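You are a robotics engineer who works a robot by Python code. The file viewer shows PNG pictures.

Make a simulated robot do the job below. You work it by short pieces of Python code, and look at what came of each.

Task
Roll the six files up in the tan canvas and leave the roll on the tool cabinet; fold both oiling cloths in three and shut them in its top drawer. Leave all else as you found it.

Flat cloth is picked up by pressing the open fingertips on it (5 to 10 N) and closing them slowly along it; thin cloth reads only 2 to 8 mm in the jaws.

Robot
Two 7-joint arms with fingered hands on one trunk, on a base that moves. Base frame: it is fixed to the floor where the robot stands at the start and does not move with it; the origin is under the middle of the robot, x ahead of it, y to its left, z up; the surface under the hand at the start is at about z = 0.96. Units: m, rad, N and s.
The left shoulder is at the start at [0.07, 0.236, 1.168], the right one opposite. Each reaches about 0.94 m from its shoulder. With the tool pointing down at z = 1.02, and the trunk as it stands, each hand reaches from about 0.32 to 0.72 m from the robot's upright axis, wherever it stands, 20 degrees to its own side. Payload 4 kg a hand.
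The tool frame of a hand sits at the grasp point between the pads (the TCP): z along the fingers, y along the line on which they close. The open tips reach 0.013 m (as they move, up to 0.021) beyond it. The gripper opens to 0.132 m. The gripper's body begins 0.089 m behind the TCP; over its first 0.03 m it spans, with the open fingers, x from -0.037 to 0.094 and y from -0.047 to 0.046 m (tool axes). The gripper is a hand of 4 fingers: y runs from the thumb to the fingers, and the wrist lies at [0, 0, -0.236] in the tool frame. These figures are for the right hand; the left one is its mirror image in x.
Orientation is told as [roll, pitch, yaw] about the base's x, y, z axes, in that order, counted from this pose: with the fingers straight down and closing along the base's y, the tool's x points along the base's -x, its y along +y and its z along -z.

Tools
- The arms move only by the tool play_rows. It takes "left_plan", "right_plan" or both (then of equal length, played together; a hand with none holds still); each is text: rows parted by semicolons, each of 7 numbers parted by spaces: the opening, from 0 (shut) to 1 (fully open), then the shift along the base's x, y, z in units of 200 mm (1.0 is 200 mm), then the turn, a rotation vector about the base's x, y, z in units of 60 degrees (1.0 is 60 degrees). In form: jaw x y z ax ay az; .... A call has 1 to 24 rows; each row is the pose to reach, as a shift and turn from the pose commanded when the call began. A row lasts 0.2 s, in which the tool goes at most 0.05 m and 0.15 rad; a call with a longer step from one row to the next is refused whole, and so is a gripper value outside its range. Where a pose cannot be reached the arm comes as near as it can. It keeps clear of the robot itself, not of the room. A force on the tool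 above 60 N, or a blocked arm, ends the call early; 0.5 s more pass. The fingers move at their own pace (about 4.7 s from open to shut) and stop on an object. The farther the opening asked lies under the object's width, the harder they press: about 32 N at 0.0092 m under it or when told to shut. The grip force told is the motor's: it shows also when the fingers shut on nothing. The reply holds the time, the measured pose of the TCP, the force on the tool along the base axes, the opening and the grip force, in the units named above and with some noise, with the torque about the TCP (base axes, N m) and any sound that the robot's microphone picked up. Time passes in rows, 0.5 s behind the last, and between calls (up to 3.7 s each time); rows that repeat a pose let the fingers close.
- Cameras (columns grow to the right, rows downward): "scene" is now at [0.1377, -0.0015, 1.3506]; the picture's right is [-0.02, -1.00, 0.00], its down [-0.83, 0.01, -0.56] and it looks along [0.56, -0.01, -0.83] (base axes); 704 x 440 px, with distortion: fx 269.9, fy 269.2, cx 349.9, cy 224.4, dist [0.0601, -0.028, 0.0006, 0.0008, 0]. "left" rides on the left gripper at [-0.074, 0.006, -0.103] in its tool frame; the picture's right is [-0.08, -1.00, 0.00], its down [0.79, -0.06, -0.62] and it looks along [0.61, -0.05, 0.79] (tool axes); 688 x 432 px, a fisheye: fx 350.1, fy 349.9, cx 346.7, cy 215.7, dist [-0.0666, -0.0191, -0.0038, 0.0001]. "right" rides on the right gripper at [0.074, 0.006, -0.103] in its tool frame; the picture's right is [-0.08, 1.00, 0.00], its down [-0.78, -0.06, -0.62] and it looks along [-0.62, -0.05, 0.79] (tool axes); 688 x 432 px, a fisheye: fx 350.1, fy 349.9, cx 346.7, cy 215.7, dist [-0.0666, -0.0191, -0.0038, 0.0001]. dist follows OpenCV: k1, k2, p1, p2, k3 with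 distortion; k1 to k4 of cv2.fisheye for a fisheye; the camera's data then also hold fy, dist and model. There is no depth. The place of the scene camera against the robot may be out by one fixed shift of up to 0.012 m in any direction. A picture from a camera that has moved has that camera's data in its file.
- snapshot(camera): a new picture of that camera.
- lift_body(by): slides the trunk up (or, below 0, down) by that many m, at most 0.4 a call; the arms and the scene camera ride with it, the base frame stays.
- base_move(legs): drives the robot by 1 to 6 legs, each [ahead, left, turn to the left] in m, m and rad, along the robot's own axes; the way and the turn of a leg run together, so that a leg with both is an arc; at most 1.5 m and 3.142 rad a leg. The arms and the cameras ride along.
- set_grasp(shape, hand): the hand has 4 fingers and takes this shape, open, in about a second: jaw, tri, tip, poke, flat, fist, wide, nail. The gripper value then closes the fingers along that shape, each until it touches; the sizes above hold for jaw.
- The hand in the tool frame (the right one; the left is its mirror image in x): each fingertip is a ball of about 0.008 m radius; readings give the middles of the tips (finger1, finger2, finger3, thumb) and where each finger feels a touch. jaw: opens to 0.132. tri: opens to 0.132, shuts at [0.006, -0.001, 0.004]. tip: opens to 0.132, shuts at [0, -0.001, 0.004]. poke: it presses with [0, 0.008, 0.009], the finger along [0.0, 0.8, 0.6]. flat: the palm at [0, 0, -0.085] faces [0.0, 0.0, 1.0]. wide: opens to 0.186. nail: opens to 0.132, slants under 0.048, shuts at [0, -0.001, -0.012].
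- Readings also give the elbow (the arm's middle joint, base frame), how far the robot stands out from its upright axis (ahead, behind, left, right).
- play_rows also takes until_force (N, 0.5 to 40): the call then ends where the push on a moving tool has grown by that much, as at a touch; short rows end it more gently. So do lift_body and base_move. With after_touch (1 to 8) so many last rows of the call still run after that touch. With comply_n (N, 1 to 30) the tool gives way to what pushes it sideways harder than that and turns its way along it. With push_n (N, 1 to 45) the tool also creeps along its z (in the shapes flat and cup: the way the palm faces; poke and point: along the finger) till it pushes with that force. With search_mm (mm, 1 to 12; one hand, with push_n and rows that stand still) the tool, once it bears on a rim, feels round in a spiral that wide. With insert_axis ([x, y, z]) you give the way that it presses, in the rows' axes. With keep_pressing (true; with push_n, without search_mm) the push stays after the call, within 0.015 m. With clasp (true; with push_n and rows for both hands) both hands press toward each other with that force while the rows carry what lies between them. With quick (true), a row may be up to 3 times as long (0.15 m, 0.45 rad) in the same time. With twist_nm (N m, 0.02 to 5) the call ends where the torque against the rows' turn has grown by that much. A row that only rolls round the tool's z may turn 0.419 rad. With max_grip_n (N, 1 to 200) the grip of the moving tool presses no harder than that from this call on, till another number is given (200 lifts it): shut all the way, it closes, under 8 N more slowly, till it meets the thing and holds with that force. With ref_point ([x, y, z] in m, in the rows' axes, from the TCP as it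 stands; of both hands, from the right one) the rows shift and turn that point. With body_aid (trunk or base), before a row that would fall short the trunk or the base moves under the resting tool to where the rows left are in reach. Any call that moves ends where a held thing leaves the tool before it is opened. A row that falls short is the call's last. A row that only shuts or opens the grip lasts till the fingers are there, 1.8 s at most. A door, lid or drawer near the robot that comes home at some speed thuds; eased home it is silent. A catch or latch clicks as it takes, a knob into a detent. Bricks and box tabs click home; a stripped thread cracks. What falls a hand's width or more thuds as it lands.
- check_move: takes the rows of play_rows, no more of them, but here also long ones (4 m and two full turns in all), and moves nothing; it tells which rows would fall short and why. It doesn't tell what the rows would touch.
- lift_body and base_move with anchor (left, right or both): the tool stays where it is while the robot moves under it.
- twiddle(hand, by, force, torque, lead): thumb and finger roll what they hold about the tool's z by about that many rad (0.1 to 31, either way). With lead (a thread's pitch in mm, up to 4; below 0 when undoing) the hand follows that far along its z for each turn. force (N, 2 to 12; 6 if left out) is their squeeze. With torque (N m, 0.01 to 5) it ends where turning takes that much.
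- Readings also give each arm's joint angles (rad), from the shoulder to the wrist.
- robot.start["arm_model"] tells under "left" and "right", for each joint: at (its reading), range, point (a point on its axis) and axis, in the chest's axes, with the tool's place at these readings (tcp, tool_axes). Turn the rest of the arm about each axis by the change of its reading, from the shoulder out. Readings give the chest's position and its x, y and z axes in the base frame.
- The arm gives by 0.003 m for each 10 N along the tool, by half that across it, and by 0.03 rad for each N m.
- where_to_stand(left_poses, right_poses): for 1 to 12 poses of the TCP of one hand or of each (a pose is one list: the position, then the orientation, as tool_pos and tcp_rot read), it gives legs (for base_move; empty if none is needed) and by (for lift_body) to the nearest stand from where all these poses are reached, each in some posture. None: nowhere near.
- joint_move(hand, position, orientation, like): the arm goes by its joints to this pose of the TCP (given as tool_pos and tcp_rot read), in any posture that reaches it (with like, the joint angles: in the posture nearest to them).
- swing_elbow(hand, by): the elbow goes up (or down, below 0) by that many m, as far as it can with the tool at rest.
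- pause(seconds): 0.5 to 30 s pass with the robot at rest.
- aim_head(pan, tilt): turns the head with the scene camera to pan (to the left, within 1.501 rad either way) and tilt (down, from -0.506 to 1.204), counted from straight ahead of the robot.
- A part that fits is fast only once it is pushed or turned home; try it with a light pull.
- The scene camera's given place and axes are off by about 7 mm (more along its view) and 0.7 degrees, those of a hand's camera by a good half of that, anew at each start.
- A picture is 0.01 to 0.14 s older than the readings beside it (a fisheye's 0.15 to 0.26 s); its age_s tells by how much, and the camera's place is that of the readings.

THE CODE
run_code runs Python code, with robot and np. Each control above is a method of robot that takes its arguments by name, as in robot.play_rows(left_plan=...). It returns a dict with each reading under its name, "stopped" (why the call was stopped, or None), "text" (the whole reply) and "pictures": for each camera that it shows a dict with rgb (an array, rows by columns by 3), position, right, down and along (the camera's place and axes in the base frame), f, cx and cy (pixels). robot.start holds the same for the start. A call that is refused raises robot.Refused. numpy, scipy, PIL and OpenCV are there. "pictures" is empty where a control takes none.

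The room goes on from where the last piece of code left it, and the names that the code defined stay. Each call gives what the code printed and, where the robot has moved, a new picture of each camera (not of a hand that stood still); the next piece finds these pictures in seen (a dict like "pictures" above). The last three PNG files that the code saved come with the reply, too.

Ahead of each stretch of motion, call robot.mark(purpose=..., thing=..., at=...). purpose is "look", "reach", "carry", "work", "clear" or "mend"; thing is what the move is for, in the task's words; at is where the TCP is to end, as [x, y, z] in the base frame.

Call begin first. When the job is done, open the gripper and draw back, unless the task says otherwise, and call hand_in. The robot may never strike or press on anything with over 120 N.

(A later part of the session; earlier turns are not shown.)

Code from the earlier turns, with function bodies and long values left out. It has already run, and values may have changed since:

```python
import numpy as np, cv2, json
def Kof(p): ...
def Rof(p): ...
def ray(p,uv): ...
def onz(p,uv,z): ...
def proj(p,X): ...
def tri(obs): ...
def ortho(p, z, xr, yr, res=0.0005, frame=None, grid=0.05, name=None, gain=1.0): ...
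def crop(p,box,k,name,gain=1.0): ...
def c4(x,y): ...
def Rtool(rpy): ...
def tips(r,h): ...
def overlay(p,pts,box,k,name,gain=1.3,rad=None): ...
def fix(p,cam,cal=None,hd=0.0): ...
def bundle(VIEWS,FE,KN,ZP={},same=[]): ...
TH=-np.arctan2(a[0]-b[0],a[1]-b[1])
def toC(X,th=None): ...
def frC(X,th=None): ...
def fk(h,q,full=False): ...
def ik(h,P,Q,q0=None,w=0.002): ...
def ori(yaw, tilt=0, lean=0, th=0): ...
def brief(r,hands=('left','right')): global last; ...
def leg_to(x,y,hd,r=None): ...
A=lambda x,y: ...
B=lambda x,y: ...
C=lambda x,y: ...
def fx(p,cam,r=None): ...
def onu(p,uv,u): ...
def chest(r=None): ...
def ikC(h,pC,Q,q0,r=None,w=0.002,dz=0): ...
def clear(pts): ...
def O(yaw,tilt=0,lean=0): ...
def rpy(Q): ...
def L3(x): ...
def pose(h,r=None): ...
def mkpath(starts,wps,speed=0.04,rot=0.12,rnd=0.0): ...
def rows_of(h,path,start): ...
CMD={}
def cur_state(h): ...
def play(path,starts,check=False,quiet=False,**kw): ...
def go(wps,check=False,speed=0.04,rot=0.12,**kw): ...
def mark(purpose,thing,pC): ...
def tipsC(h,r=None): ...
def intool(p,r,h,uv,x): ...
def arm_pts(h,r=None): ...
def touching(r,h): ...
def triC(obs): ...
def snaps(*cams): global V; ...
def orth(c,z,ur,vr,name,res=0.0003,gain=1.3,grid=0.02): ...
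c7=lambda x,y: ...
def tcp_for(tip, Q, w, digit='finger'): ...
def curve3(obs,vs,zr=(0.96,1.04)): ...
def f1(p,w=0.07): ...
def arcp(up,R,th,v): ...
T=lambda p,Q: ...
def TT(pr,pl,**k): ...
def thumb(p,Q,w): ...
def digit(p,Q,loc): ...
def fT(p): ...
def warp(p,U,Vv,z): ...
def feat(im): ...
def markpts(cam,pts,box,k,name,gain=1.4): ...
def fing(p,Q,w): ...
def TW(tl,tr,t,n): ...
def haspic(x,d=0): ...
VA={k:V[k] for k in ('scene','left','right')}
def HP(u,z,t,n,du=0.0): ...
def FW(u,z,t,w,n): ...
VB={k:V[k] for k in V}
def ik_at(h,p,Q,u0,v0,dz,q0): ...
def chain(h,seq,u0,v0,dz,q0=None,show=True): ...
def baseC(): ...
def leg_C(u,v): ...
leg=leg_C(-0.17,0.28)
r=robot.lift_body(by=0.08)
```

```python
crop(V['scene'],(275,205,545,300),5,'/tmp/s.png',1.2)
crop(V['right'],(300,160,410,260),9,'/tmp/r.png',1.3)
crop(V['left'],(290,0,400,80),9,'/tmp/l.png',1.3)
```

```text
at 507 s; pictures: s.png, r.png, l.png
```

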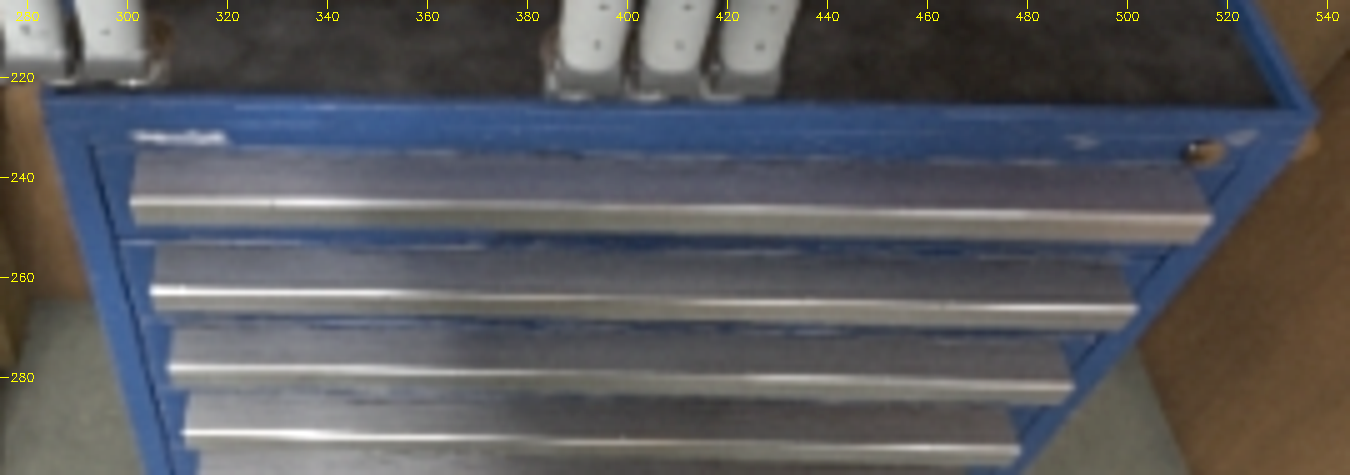

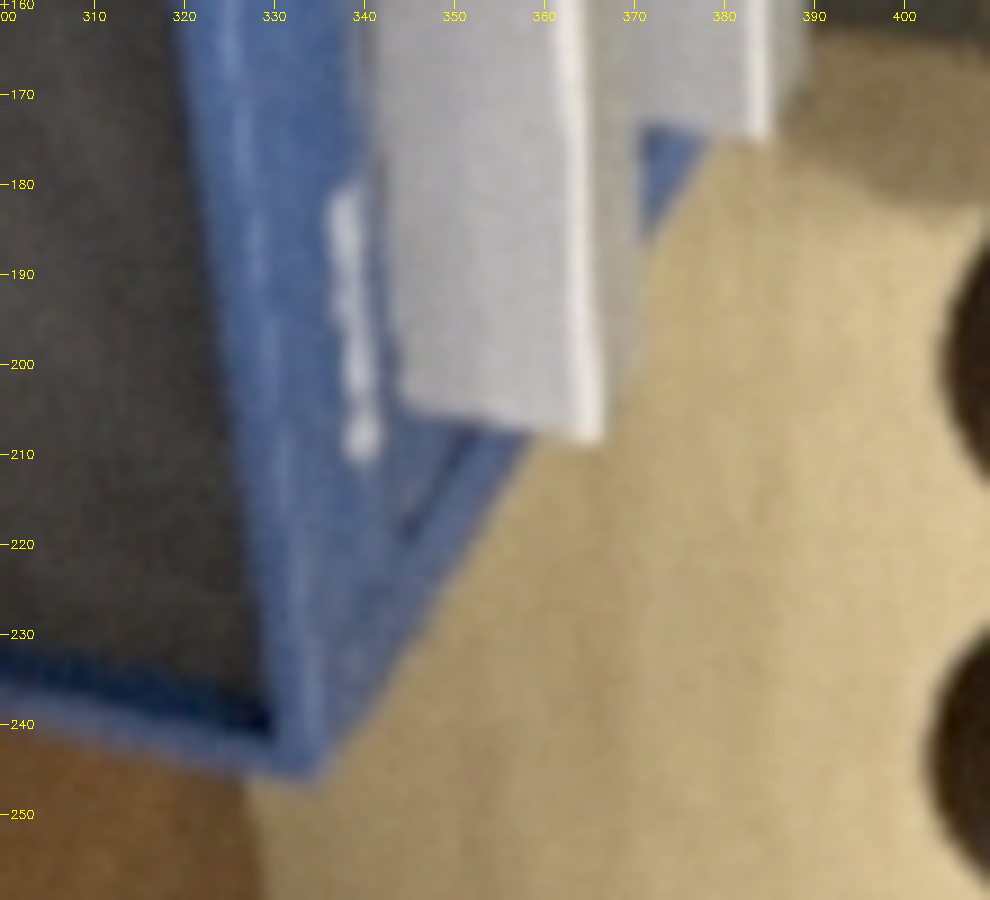

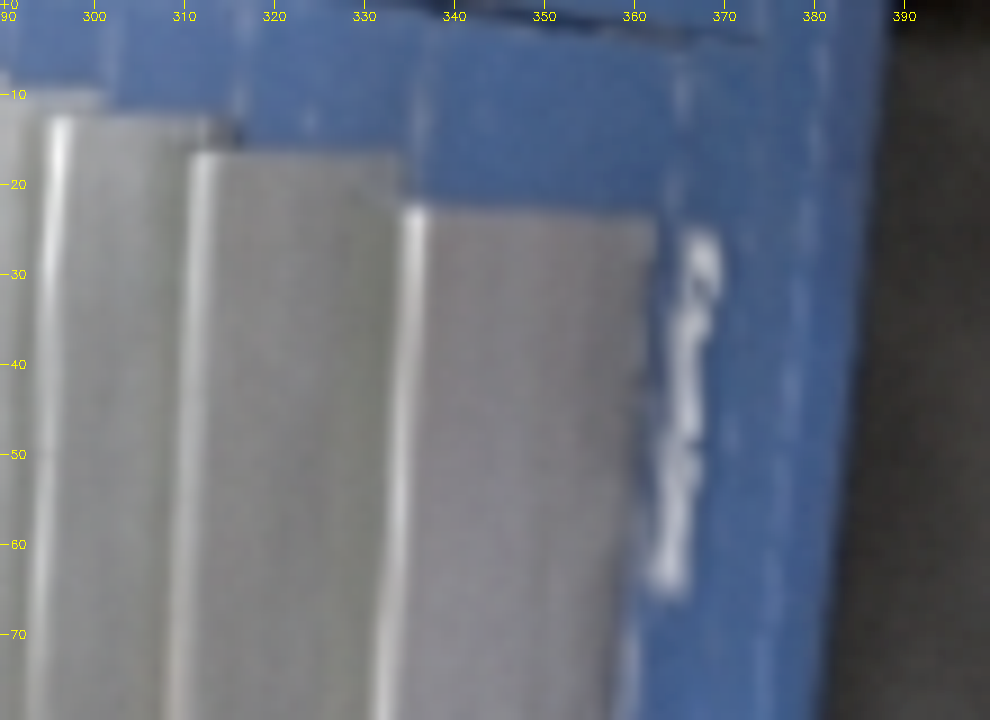

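```python
S,Lp,Rp=V['scene'],V['left'],V['right']
print('front top L',triC([(S,(301,245)),(Rp,(365,208.5)),(Lp,(335.5,22))]))
print('back top L',triC([(S,(302,235)),(Rp,(344.5,205)),(Lp,(362.5,23.5))]))
print('lip bottom L',triC([(S,(302,249.5)),(Rp,(370.5,200))]))
print('rim corner',triC([(S,(283,224.5)),(Rp,(334.5,246.5))]))
print('drawer top left',triC([(S,(293,234)),(Rp,(344.5,220)),(Lp,(365.5,3.5))]))
print('front top R',triC([(S,(517,248.3)),(VB['scene'],(591.5,349.5))]))
print('lip bottom R',triC([(S,(513.5,253.5)),(VB['scene'],(583,353.5))]))
print('front top R z',toC(onz(S,(517,248.3),0.925)))
print('drawer2 top left',onu(S,(298,252.5),0.435))
```

```text
front top L (array([0.4056, 0.433 , 0.9253]), [0.0018, 0.0016, 0.0028])
back top L (array([0.4376, 0.4331, 0.9272]), [0.0019, 0.0006, 0.0024])
lip bottom L (array([0.4048, 0.431 , 0.9067]), [0.0003, 0.0003])
rim corner (array([0.4412, 0.4785, 0.9696]), [0.0008, 0.0008])
drawer top left (array([0.4382, 0.4587, 0.9302]), [0.0023, 0.0008, 0.003])
front top R (array([ 0.4069, -0.1496,  0.9273]), [0.0, 0.0])
lip bottom R (array([ 0.4074, -0.1519,  0.9015]), [0.0005, 0.0005])
front top R z [ 0.4085 -0.1513  0.925 ]
drawer2 top left [0.435  0.4551 0.8466]
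at 507 s; pictures: none, as the robot has not moved
```

```python
wps=[dict(right=(np.array([0.31,0.14,1.06]),O(90,55),0.05)),
     dict(right=(np.array([0.335,0.10,0.945]),O(90,84),0.05)),
     dict(right=(np.array([0.375,0.10,0.920]),O(90,88),0.05),n=2)]
c=go(wps,check=True)
```

```text
12 rows; right hand would fall short: row 6, 7, 8, 9, 10, 11, 12 (row 6: joint 3, 5 at its end (1 is at the shoulder); short by 0.022 m and 0.087 rad; another posture of the arm reaches the last pose; with body_aid the robot looks for a place from which the rows are in reach)
right fingertips at the last pose, as now bent (base frame): [[0.387, -0.019, 0.892], [0.393, 0.003, 0.892], [0.398, 0.026, 0.892], [0.393, 0.003, 0.95]]
at 507 s; pictures: scene
```

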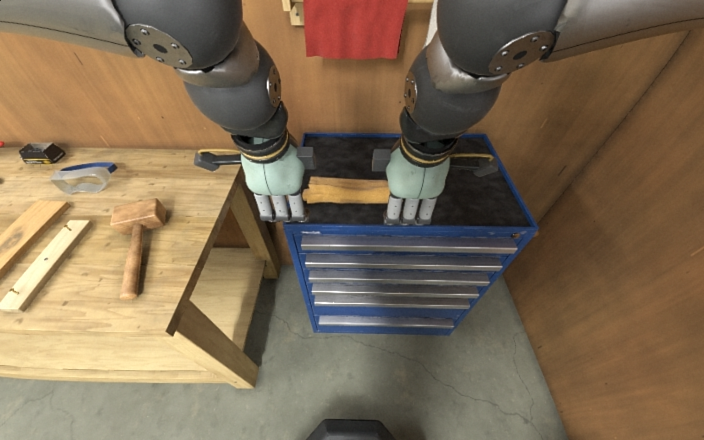

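```python
import types
fn=[(k,x.__code__.co_varnames[:x.__code__.co_argcount]) for k,x in list(globals().items()) if isinstance(x,types.FunctionType)]
print(fn)
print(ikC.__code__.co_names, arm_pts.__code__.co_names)
```

```text
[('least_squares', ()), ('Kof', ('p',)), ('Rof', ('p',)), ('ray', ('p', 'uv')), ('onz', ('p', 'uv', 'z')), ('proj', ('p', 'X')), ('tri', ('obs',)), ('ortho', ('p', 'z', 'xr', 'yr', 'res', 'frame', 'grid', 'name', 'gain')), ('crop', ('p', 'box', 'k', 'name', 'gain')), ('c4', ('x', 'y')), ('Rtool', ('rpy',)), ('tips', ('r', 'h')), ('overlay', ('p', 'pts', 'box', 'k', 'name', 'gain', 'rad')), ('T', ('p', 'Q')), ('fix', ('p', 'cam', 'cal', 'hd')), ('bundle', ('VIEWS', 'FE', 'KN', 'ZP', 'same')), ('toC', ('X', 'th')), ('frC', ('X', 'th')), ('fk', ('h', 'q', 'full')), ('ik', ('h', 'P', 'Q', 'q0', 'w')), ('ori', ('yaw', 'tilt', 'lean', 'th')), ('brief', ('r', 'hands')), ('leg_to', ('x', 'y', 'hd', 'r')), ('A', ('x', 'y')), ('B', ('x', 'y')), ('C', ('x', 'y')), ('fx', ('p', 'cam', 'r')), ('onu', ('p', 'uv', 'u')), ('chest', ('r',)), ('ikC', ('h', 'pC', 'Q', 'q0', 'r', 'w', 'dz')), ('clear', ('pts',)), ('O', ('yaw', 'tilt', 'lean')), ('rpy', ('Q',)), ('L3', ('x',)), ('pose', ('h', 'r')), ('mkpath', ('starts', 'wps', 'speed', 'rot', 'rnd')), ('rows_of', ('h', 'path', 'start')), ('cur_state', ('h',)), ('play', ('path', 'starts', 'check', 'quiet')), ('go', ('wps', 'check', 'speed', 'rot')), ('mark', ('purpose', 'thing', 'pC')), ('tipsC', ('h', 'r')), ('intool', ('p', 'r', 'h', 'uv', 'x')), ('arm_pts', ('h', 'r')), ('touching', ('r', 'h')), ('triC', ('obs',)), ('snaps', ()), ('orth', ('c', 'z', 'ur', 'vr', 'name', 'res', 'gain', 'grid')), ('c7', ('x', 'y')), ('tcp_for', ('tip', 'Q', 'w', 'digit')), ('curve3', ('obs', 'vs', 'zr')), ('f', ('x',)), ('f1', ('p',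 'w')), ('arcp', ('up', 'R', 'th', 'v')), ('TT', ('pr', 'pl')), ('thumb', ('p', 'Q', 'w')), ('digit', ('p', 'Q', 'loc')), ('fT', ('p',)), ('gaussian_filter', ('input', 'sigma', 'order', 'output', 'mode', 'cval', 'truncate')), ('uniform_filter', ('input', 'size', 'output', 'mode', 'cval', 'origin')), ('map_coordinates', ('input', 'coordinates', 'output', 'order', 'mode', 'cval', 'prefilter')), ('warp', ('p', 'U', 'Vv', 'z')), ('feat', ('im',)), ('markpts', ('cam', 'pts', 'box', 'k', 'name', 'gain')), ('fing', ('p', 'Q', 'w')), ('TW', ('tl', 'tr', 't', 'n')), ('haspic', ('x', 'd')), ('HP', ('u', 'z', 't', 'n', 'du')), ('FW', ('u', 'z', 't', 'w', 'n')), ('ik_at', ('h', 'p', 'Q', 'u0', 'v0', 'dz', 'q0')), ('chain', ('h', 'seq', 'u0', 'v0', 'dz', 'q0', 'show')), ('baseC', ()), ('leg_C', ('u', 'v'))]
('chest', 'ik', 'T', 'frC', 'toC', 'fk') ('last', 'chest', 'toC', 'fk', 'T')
at 507 s; pictures: none, as the robot has not moved
```

```python
def fkC(h,q,r=None):
    r=dict(last if r is None else r); r[h+'_joint angles']=list(q)
    return np.array(arm_pts(h,r))
print(np.round(fkC('right',last['right_joint angles']),3))
for q3 in (-0.7,-1.0,-1.3):
    q,e,er,pts=ikC('right',np.array([0.33,0.10,0.93]),O(90,86),np.array([0.0,0.45,q3,1.85,0.9,-0.3,-2.6]))
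    print(np.round(q,2),e,er,np.round(pts[3],2))
    qq=q
    for u in (0.417,0.3,0.14):
        qq,e,er,pts=ikC('right',np.array([u,0.10,0.92]),O(90,88),qq); print('    ',u,np.round(qq,2),round(e,4),round(er,3),np.round(pts[3],2))
    q0=np.array(last['right_joint angles'])
    print('   path',[np.round(fkC('right',q0+(q-q0)*f)[-1],2).tolist() for f in np.linspace(0,1,9)])
```

```text
[[-0.105  0.121  1.35 ]
 [-0.105  0.048  1.35 ]
 [-0.037  0.007  1.417]
 [ 0.139 -0.06   1.574]
 [ 0.173  0.207  1.492]
 [ 0.216  0.21   1.426]
 [ 0.236  0.21   1.375]]
[-0.19  0.55 -0.89  1.88  0.95 -0.08 -2.84] 4.958400442841601e-06 3.2806433324631694e-05 [-0.14 -0.11  1.04]
     0.417 [-0.    0.46 -0.84  1.65  0.83 -0.08 -2.73] 0.0 0.0 [-0.08 -0.09  1.03]
     0.3 [-0.24  0.55 -0.91  1.86  1.    0.03 -2.83] 0.0 0.0 [-0.16 -0.11  1.05]
     0.14 [-0.55  0.61 -1.04  1.96  1.21  0.31 -2.86] 0.0 0.0 [-0.25 -0.13  1.09]
   path [[0.24, 0.21, 1.37], [0.23, 0.26, 1.32], [0.22, 0.31, 1.28], [0.22, 0.33, 1.26], [0.23, 0.33, 1.23], [0.25, 0.3, 1.18], [0.25, 0.25, 1.11], [0.22, 0.18, 1.02], [0.15, 0.1, 0.94]]
[-0.1   0.6  -1.02  1.87  1.05 -0.12 -2.79] 4.171936980913057e-06 2.7603792070175195e-05 [-0.12 -0.13  1.05]
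     0.417 [ 0.07  0.51 -0.97  1.63  0.92 -0.13 -2.68] 0.0 0.0 [-0.07 -0.1   1.04]
     0.3 [-0.16  0.6  -1.04  1.84  1.1  -0.02 -2.78] 0.0 0.0 [-0.14 -0.12  1.05]
     0.14 [-0.45  0.65 -1.18  1.94  1.33  0.26 -2.83] 0.0 0.0 [-0.22 -0.14  1.08]
   path [[0.24, 0.21, 1.37], [0.23, 0.26, 1.32], [0.23, 0.3, 1.28], [0.23, 0.32, 1.25], [0.24, 0.32, 1.22], [0.26, 0.29, 1.17], [0.25, 0.24, 1.1], [0.22, 0.18, 1.02], [0.15, 0.1, 0.94]]
[-0.    0.64 -1.16  1.85  1.15 -0.17 -2.75] 3.6907517830241565e-06 2.5228470375069098e-05 [-0.09 -0.14  1.05]
     0.417 [ 0.15  0.55 -1.1   1.62  1.01 -0.18 -2.62] 0.0 0.0 [-0.04 -0.11  1.05]
     0.3 [-0.06  0.63 -1.19  1.83  1.21 -0.07 -2.75] 0.0 0.0 [-0.11 -0.13  1.05]
     0.14 [-0.34  0.67 -1.33  1.93  1.45  0.21 -2.81] 0.0 0.0 [-0.2  -0.15  1.07]
   path [[0.24, 0.21, 1.37], [0.24, 0.26, 1.32], [0.23, 0.3, 1.28], [0.24, 0.32, 1.25], [0.25, 0.31, 1.21], [0.26, 0.29, 1.16], [0.26, 0.24, 1.09], [0.22, 0.17, 1.01], [0.15, 0.1, 0.94]]
at 507 s; pictures: none, as the robot has not moved
```

```python
def tcp_of(pts): 
    d=pts[6]-pts[5]; d/=np.linalg.norm(d); return pts[6]+0.181*d
qg,e,er,pts=ikC('right',np.array([0.33,0.10,0.93]),O(90,86),np.array([0.0,0.6,-1.0,1.85,1.0,-0.1,-2.75]))
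for p,t in (((0.307,0.21,1.2045),22),((0.33,0.08,1.08),45),((0.33,0.05,1.05),45),((0.33,0.02,1.0),50)):
    q0=np.array(last['right_joint angles'])
    p0=pose('right')[0]
    for f in np.linspace(0.2,1,5):
        q0,e,er,pts=ikC('right',p0+(np.array(p)-p0)*f,O(90,22+(t-22)*f),q0)
    print(p,t,np.round(q0,2),round(e,3))
    print('   path',[np.round(tcp_of(fkC('right',q0+(qg-q0)*f)),2).tolist() for f in np.linspace(0,1,9)])
```

```text
(0.307, 0.21, 1.2045) 22 [ 2.34  0.4  -1.92  2.17 -1.21  0.19  0.18] 0.0
   path [[0.31, 0.21, 1.2], [0.26, 0.33, 1.15], [0.21, 0.43, 1.15], [0.21, 0.49, 1.18], [0.25, 0.5, 1.22], [0.32, 0.46, 1.21], [0.38, 0.37, 1.14], [0.39, 0.24, 1.04], [0.33, 0.1, 0.93]]
(0.33, 0.08, 1.08) 45 [ 2.08  0.71 -2.29  2.47 -1.09 -0.82  0.06] 0.0
   path [[0.33, 0.08, 1.08], [0.29, 0.19, 1.02], [0.25, 0.3, 1.0], [0.24, 0.38, 1.02], [0.25, 0.42, 1.05], [0.3, 0.41, 1.06], [0.35, 0.35, 1.04], [0.36, 0.24, 0.99], [0.33, 0.1, 0.93]]
(0.33, 0.05, 1.05) 45 [ 2.01  0.89 -2.36  2.44 -0.89 -0.91 -0.27] 0.0
   path [[0.33, 0.05, 1.05], [0.31, 0.15, 1.0], [0.29, 0.25, 0.99], [0.28, 0.32, 0.99], [0.29, 0.36, 1.01], [0.32, 0.36, 1.03], [0.35, 0.31, 1.02], [0.36, 0.22, 0.98], [0.33, 0.1, 0.93]]
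(0.33, 0.02, 1.0) 50 [ 1.81  1.12 -2.55  2.37 -0.03 -1.06 -1.18] 0.0
   path [[0.33, 0.02, 1.0], [0.33, 0.09, 0.98], [0.34, 0.16, 0.97], [0.34, 0.22, 0.97], [0.34, 0.26, 0.98], [0.35, 0.27, 0.99], [0.36, 0.24, 0.98], [0.36, 0.18, 0.96], [0.33, 0.1, 0.93]]
at 507 s; pictures: none, as the robot has not moved
```

```python
cands={
'a':[((0.34,0.05,1.10),35),((0.35,-0.02,1.01),50),((0.35,0.02,0.95),72),((0.37,0.07,0.922),88)],
'b':[((0.36,0.02,1.10),30),((0.36,-0.08,1.02),50),((0.35,-0.04,0.95),75),((0.37,0.06,0.922),88)],
'c':[((0.42,0.10,1.14),45),((0.45,0.02,1.10),75),((0.36,0.03,1.0),85),((0.35,0.06,0.922),88)],
}
for k,s in cands.items():
    print(k)
    wps=[dict(right=(np.array(p),O(90,t),0.05)) for p,t in s]
    c=go(wps,check=True)
```

```text
a
15 rows; every row is in reach
right fingertips at the last pose, as now bent (base frame): [[0.375, -0.047, 0.894], [0.38, -0.024, 0.894], [0.386, -0.002, 0.894], [0.381, -0.025, 0.952]]
b
17 rows; every row is in reach
right fingertips at the last pose, as now bent (base frame): [[0.372, -0.056, 0.894], [0.378, -0.034, 0.894], [0.383, -0.012, 0.894], [0.379, -0.034, 0.952]]
c
17 rows; every row is in reach
right fingertips at the last pose, as now bent (base frame): [[0.353, -0.052, 0.894], [0.358, -0.029, 0.894], [0.364, -0.007, 0.894], [0.359, -0.029, 0.952]]
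at 507 s; pictures: scene
```

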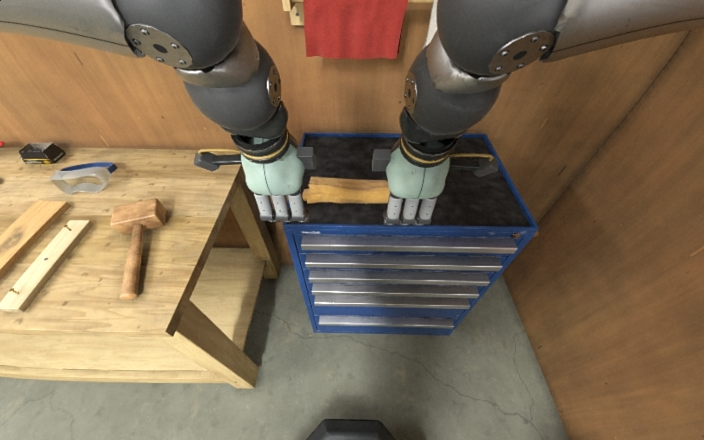

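```python
wps=[dict(right=(np.array(p),O(90,t),0.05)) for p,t in cands['a']]
mark('reach','top drawer',wps[-1]['right'][0])
r=go(wps)
snaps('scene','right')
print(np.round(tipsC('right'),4))
crop(V['right'],(130,0,560,432),3,'/tmp/r.png',1.5)
c=go([dict(right=(np.array([0.417,0.07,0.92]),O(90,88),0.05)),dict(right=(np.array([0.13,0.07,0.92]),O(90,88),0.05))],check=True)
```

```text
t 510.6 stopped: None base [-0.1014, 0.3173, -0.248] chest z 1.3498
  right C [0.3681 0.0701 0.9229] rot [-1.538, 0.0, 1.321] F [0.1 0.7 0.4] w 0.0493 gf 0.0 q [0.496, 0.714, -1.782, 1.676, 1.461, -0.403, -2.468]
   > right joints allow a turn about the tool's z of: [6.283, -0.524]
   > stops so far: 1, the hardest at 90 N
[[0.3725 0.0473 0.889 ]
 [0.3722 0.0701 0.8898]
 [0.3722 0.0923 0.8899]
 [0.372  0.0703 0.9565]]
10 rows; every row is in reach
right fingertips at the last pose, as now bent (base frame): [[0.142, 0.013, 0.887], [0.148, 0.035, 0.888], [0.153, 0.057, 0.887], [0.148, 0.035, 0.954]]
at 511 s; pictures: scene, right, r.png
```

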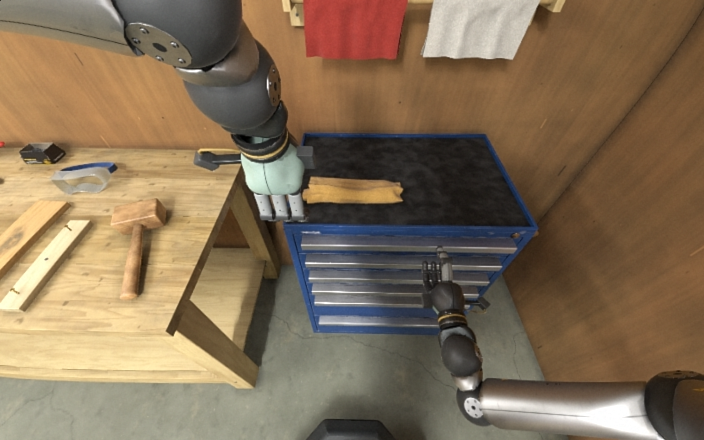

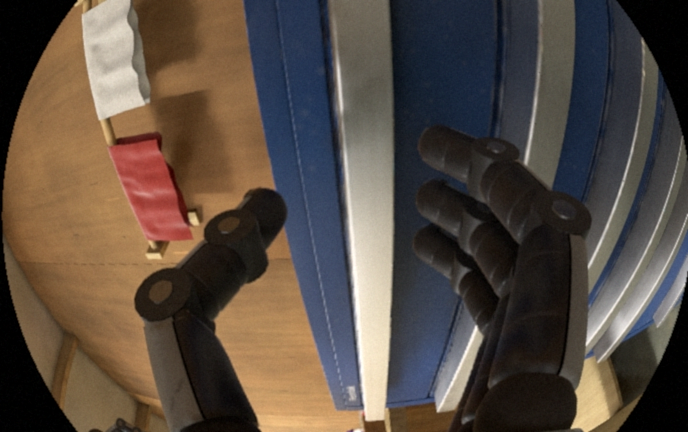

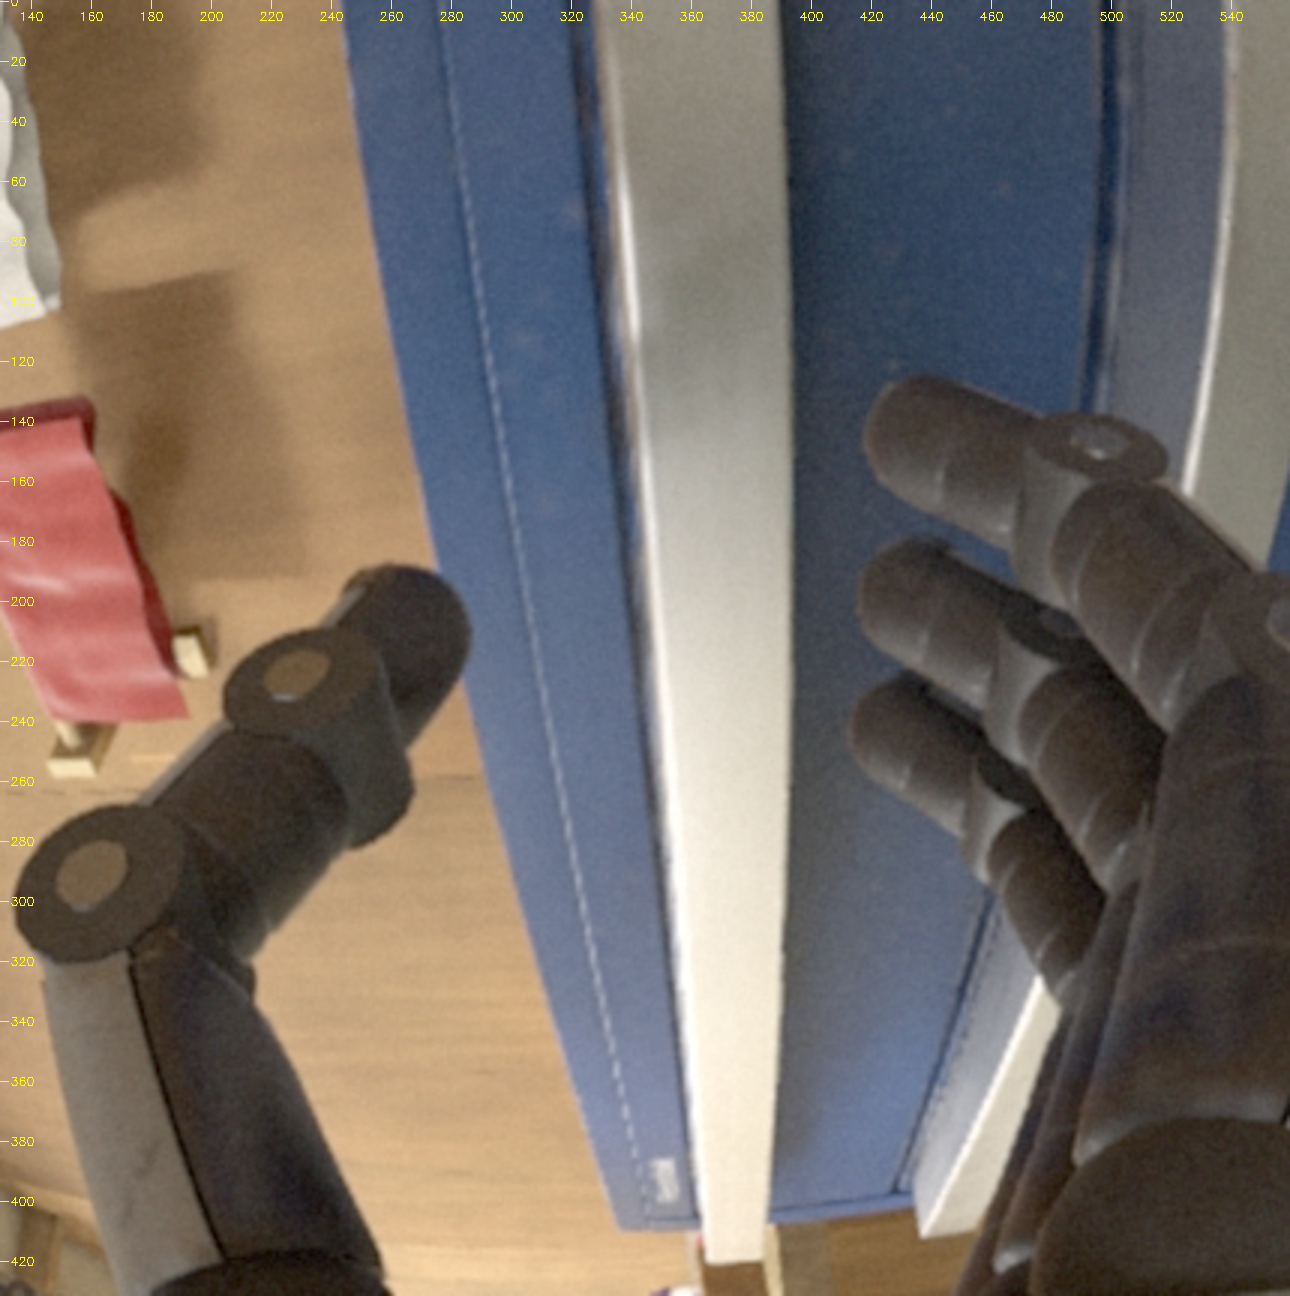

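```python
VH=dict(V)
for uv in ((340,60),(345,150),(352,270),(392,60),(394,150),(393,270)):
    print(uv,np.round(onu(V['right'],uv,0.406),4))
for uv in ((497,60),(492,140)):
    print('gap',uv,np.round(onu(V['right'],uv,0.438),4))
crop(V['right'],(70,0,230,270),5,'/tmp/r.png',1.3)
crop(V['scene'],(270,0,580,80),4,'/tmp/s.png',1.1)
```

```text
(340, 60) [0.406  0.0213 0.9218]
(345, 150) [0.406  0.0633 0.9229]
(352, 270) [0.406  0.1415 0.9246]
(392, 60) [0.406  0.0225 0.9007]
(394, 150) [0.406  0.0651 0.9007]
(393, 270) [0.406  0.1445 0.9003]
gap (497, 60) [0.438  0.028  0.8375]
gap (492, 140) [0.438  0.0778 0.836 ]
at 511 s; pictures: r.png, s.png
```

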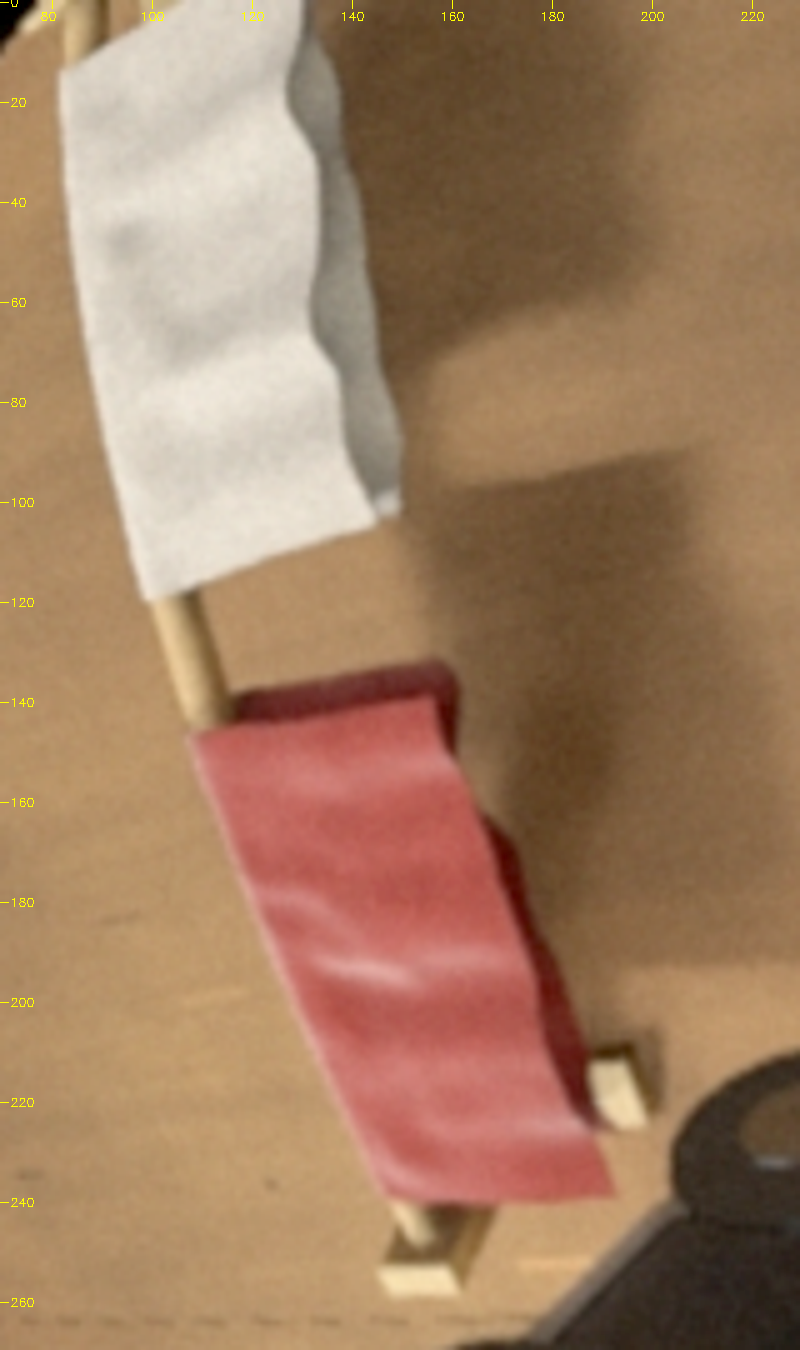

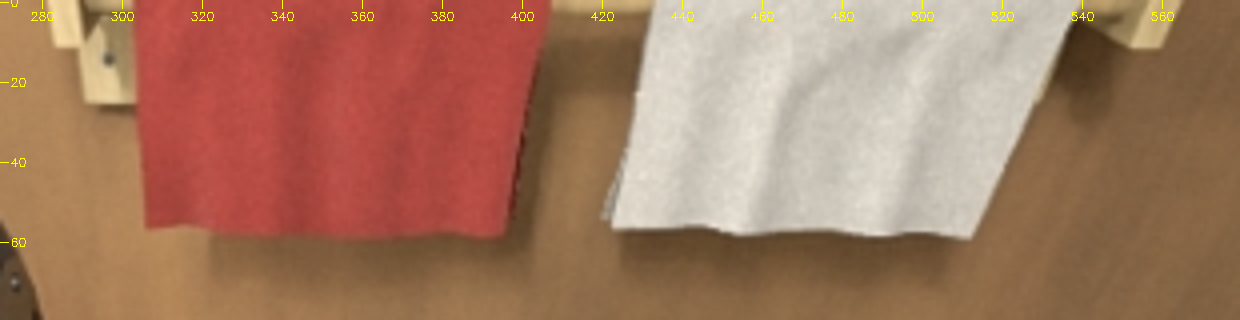

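```python
Q=O(90,88)
mark('reach','top drawer',np.array([0.418,0.07,0.917]))
r=go([dict(right=(np.array([0.395,0.07,0.917]),Q,0.046),n=2),dict(right=(np.array([0.418,0.07,0.917]),Q,0.042),n=3)],until_force=8)
if r['stopped'] is None:
    r=go([dict(right=(np.array([0.418,0.07,0.917]),Q,0.0),n=1,jump=True),dict(right=(np.array([0.418,0.07,0.917]),Q,0.0),n=2)],max_grip_n=30)
print(np.round(tipsC('right'),4))
snaps('right')
crop(V['right'],(130,0,560,432),2,'/tmp/r.png',1.5)
```

```text
t 513.8 stopped: None base [-0.1014, 0.3173, -0.248] chest z 1.3498
  right C [0.4185 0.0707 0.9173] rot [-1.536, 0.0, 1.321] F [-0.3  0.5  0.4] w 0.0428 gf 0.1 q [0.424, 0.679, -1.532, 1.576, 1.236, -0.351, -2.416]
   > right joints allow a turn about the tool's z of: [6.283, -0.698]
   > stops so far: 1, the hardest at 90 N
t 516.2 stopped: None base [-0.1013, 0.3173, -0.248] chest z 1.3498
  right C [0.4212 0.0704 0.9194] rot [-1.552, -0.002, 1.321] F [4.4 0.2 1.7] w 0.0084 gf 30.0 q [0.424, 0.674, -1.531, 1.564, 1.243, -0.337, -2.41]
   > left_mean force: [0.14, 0.21, 0.61]
   > right_mean force: [0.97, 0.32, 1.01]
   > right_touch: [[0.0225, 0.0186, -0.012], [0.0001, 0.019, -0.012], [-0.0229, 0.0186, -0.0117], [0.0, -0.0046, 0.0018]]
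   > right joints allow a turn about the tool's z of: [6.283, -0.698]
   > stops so far: 1, the hardest at 90 N
[[0.4249 0.0474 0.9129]
 [0.4242 0.07   0.9122]
 [0.4254 0.0937 0.9125]
 [0.4237 0.0704 0.9308]]
at 516 s; pictures: scene, right, r.png
```

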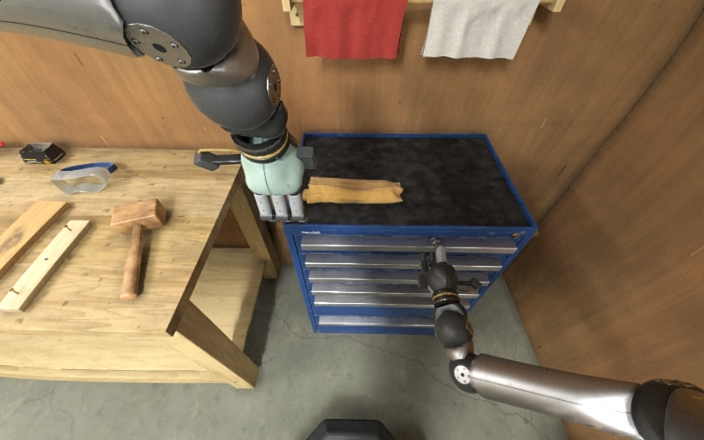

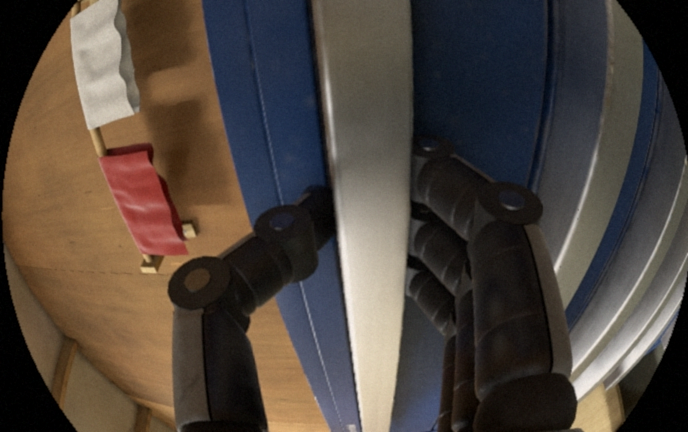

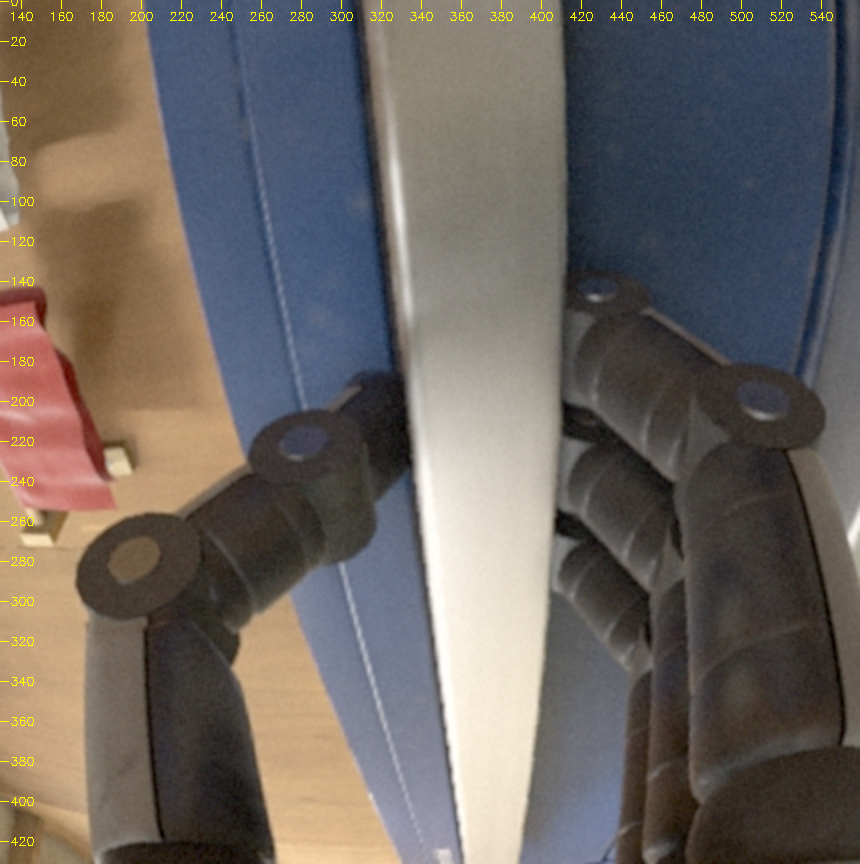

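```python
CMD.clear()
p=pose('right')[0]; Q=O(90,88.5)
mark('work','top drawer',p+[-0.04,0,0])
r=go([dict(right=(p+[-0.04,0,0],Q,0.0),n=8)],until_force=38)
print([l for l in r['text'].split('\n') if 'sound' in l or 'heard' in l or 'click' in l or 'right_ft' in l])
```

```text
t 518.3 stopped: None base [-0.1014, 0.3173, -0.248] chest z 1.3494
  right C [0.3806 0.0703 0.9198] rot [-1.554, -0.002, 1.321] F [3.3 0.  1.5] w 0.0081 gf 30.0 q [0.298, 0.698, -1.456, 1.66, 1.274, -0.265, -2.505]
   > right_touch: [[0.0227, 0.019, -0.0122], [0.0002, 0.0195, -0.0116], [-0.0233, 0.0196, -0.0114], [0.0004, -0.005, 0.0018]]
   > right joints allow a turn about the tool's z of: [6.283, -0.524]
   > stops so far: 1, the hardest at 90 N
['right_ft_force: [3.2, -0.8, 1.5]']
at 518 s; pictures: scene, right
```

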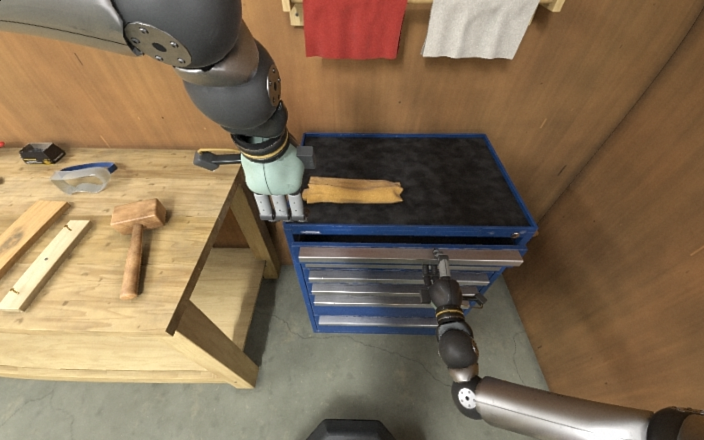

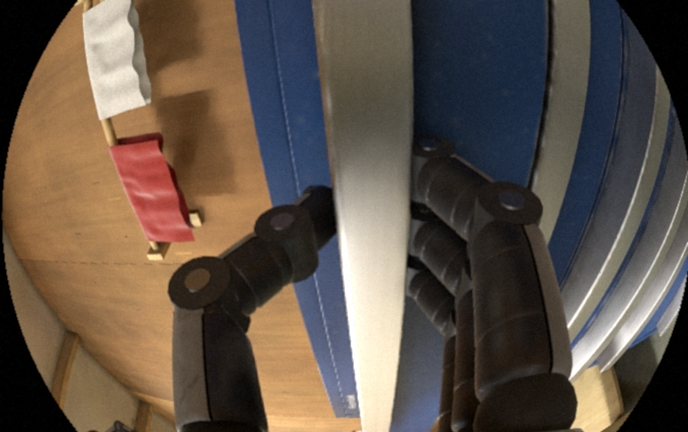

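```python
CMD.clear()
p=pose('right')[0]; Q=O(90,89)
mark('work','top drawer',np.array([0.14,p[1],p[2]]))
r=go([dict(right=(np.array([0.36,p[1],p[2]]),Q,0.0),n=2),dict(right=(np.array([0.225,p[1],p[2]]),Q,0.0),n=7),dict(right=(np.array([0.205,p[1],p[2]]),Q,0.0),n=2)],comply_n=6)
CMD.clear(); p=pose('right')[0]
if r['stopped'] is None:
    r=go([dict(right=(np.array([0.14,p[1],p[2]]),Q,0.0),n=8)],until_force=15)
CMD.clear()
snaps('scene','left')
crop(V['scene'],(270,200,640,400),4,'/tmp/s.png',1.6)
```

```text
t 521.0 stopped: None base [-0.1014, 0.3173, -0.248] chest z 1.3493
  right C [0.2049 0.0698 0.9204] rot [-1.562, 0.005, 1.317] F [ 3.4 -0.1  5.7] w 0.0081 gf 29.7 q [-0.113, 0.749, -1.431, 1.885, 1.487, 0.052, -2.709]
   > right_touch: [[0.0229, 0.0191, -0.012], [0.0002, 0.0191, -0.0118], [-0.0227, 0.0191, -0.0132], [0.0002, -0.0051, 0.002]]
   > right joints allow a turn about the tool's z of: [5.76, -0.175]
   > stops so far: 1, the hardest at 90 N
t 524.0 stopped: None base [-0.1014, 0.3173, -0.248] chest z 1.349
  right C [0.1408 0.0693 0.9207] rot [-1.559, 0.0, 1.321] F [ 4.4 -0.1  4.3] w 0.0081 gf 29.5 q [-0.443, 0.719, -1.187, 1.934, 1.372, 0.267, -2.751]
   > right_touch: [[0.0228, 0.0186, -0.0119], [0.0003, 0.0187, -0.0121], [-0.0236, 0.0191, -0.0119], [-0.0002, -0.005, 0.0026]]
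   > right joints allow a turn about the tool's z of: [5.934, -0.175]
   > stops so far: 1, the hardest at 90 N
at 524 s; pictures: scene, right, s.png
```

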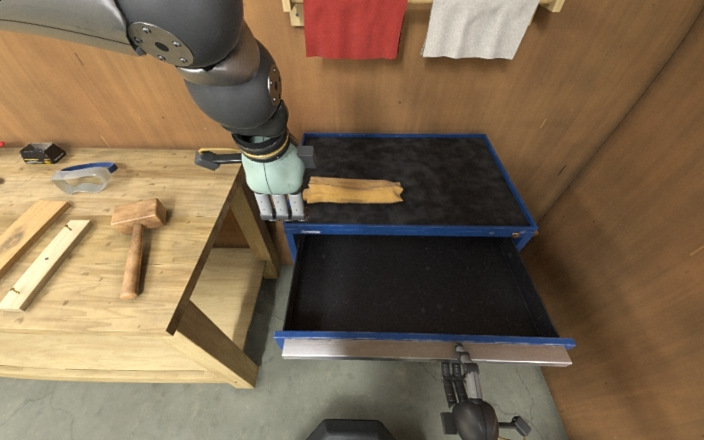

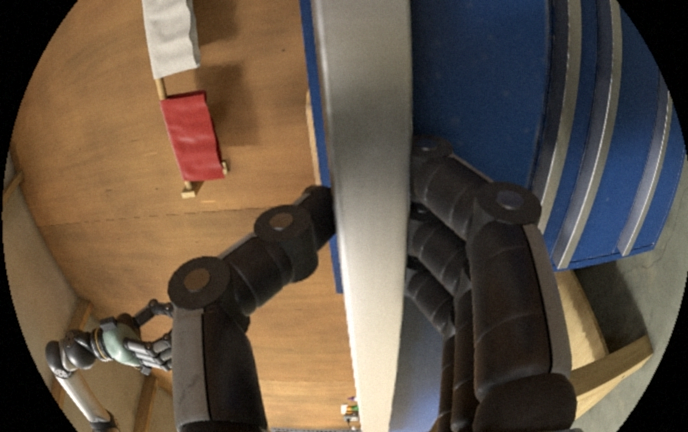

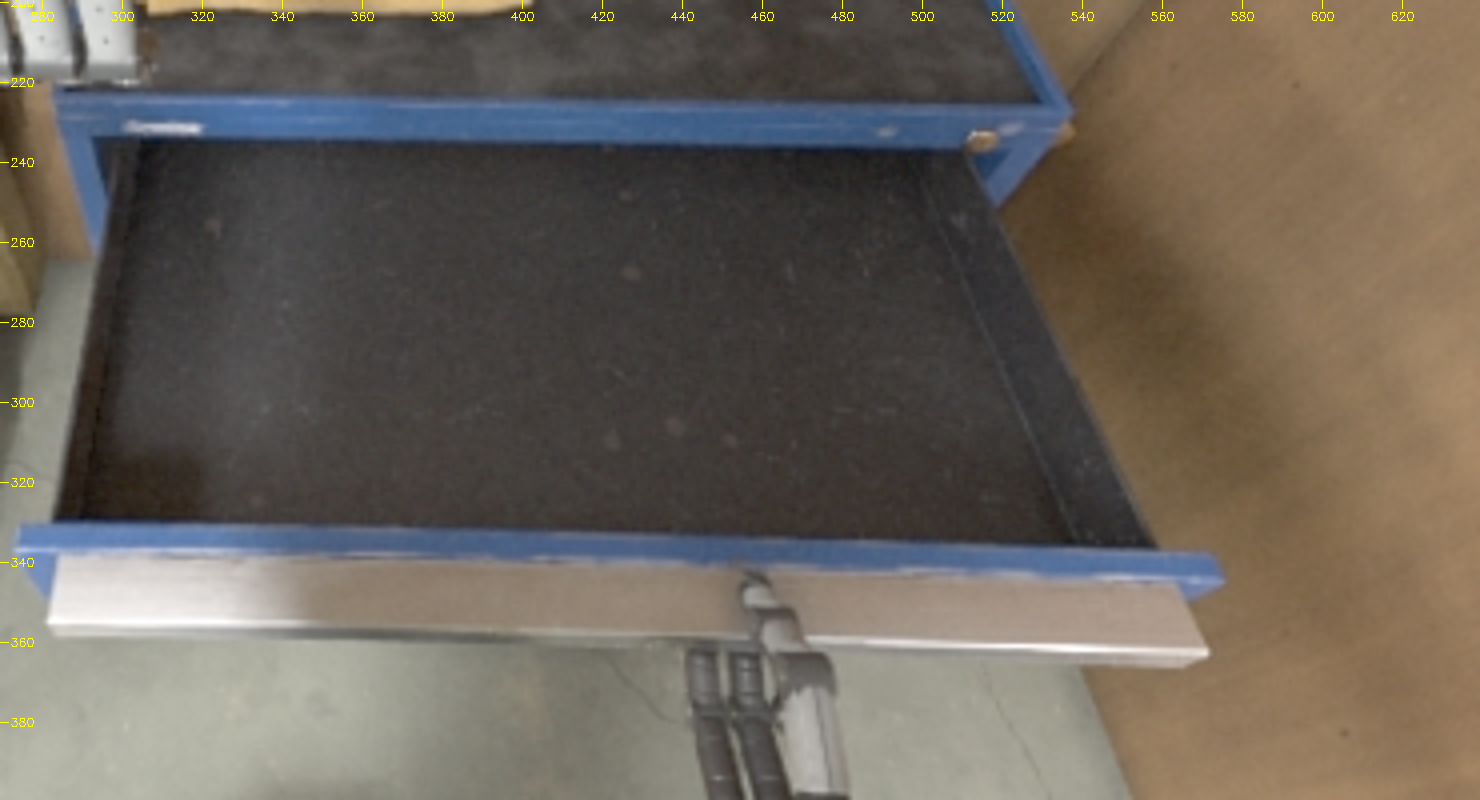

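```python
VD=dict(V)
S=V['scene']
for nm,uv in (('front back-top L',(274.5,330.5)),('front back-top R',(572,338)),('front front-top R',(575.5,345)),('lip R',(572,363))):
    print(nm,np.round(toC(onz(S,uv,0.93)),4))
def onv(p,uv,v):
    a=toC(onz(p,uv,0.8)); b=toC(onz(p,uv,0.9)); t=(v-a[1])/(b[1]-a[1]); return a+(b-a)*t
for nm,uv in (('R wall top',(559,336)),('R wall top2',(511,237)),('L wall top',(283.5,329)),('L wall top2',(299.5,236))):
    print(nm,[np.round(toC(onz(S,uv,z)),3).tolist() for z in (0.915,0.925)])
for nm,uv in (('R floor',(539,335)),('R floor2',(500,247)),('L floor',(290.5,329)),('L floor2',(303,240))):
    print(nm,[np.round(toC(onz(S,uv,z)),3).tolist() for z in (0.84,0.85,0.86)])
crop(V['left'],(100,0,420,400),3,'/tmp/l.png',2.0)
```

```text
front back-top L [0.1735 0.4556 0.93  ]
front back-top R [ 0.1741 -0.1733  0.93  ]
front front-top R [ 0.1601 -0.1733  0.93  ]
lip R [ 0.1255 -0.1487  0.93  ]
R wall top [[0.183, -0.159, 0.915], [0.179, -0.152, 0.925]]
R wall top2 [[0.453, -0.158, 0.915], [0.445, -0.15, 0.925]]
L wall top [[0.182, 0.44, 0.915], [0.179, 0.438, 0.925]]
L wall top2 [[0.445, 0.442, 0.915], [0.437, 0.44, 0.925]]
R floor [[0.21, -0.167, 0.84], [0.206, -0.161, 0.85], [0.203, -0.154, 0.86]]
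R floor2 [[0.472, -0.165, 0.84], [0.465, -0.158, 0.85], [0.458, -0.152, 0.86]]
L floor [[0.208, 0.441, 0.84], [0.205, 0.439, 0.85], [0.201, 0.437, 0.86]]
L floor2 [[0.487, 0.448, 0.84], [0.479, 0.445, 0.85], [0.472, 0.443, 0.86]]
at 524 s; pictures: l.png
```

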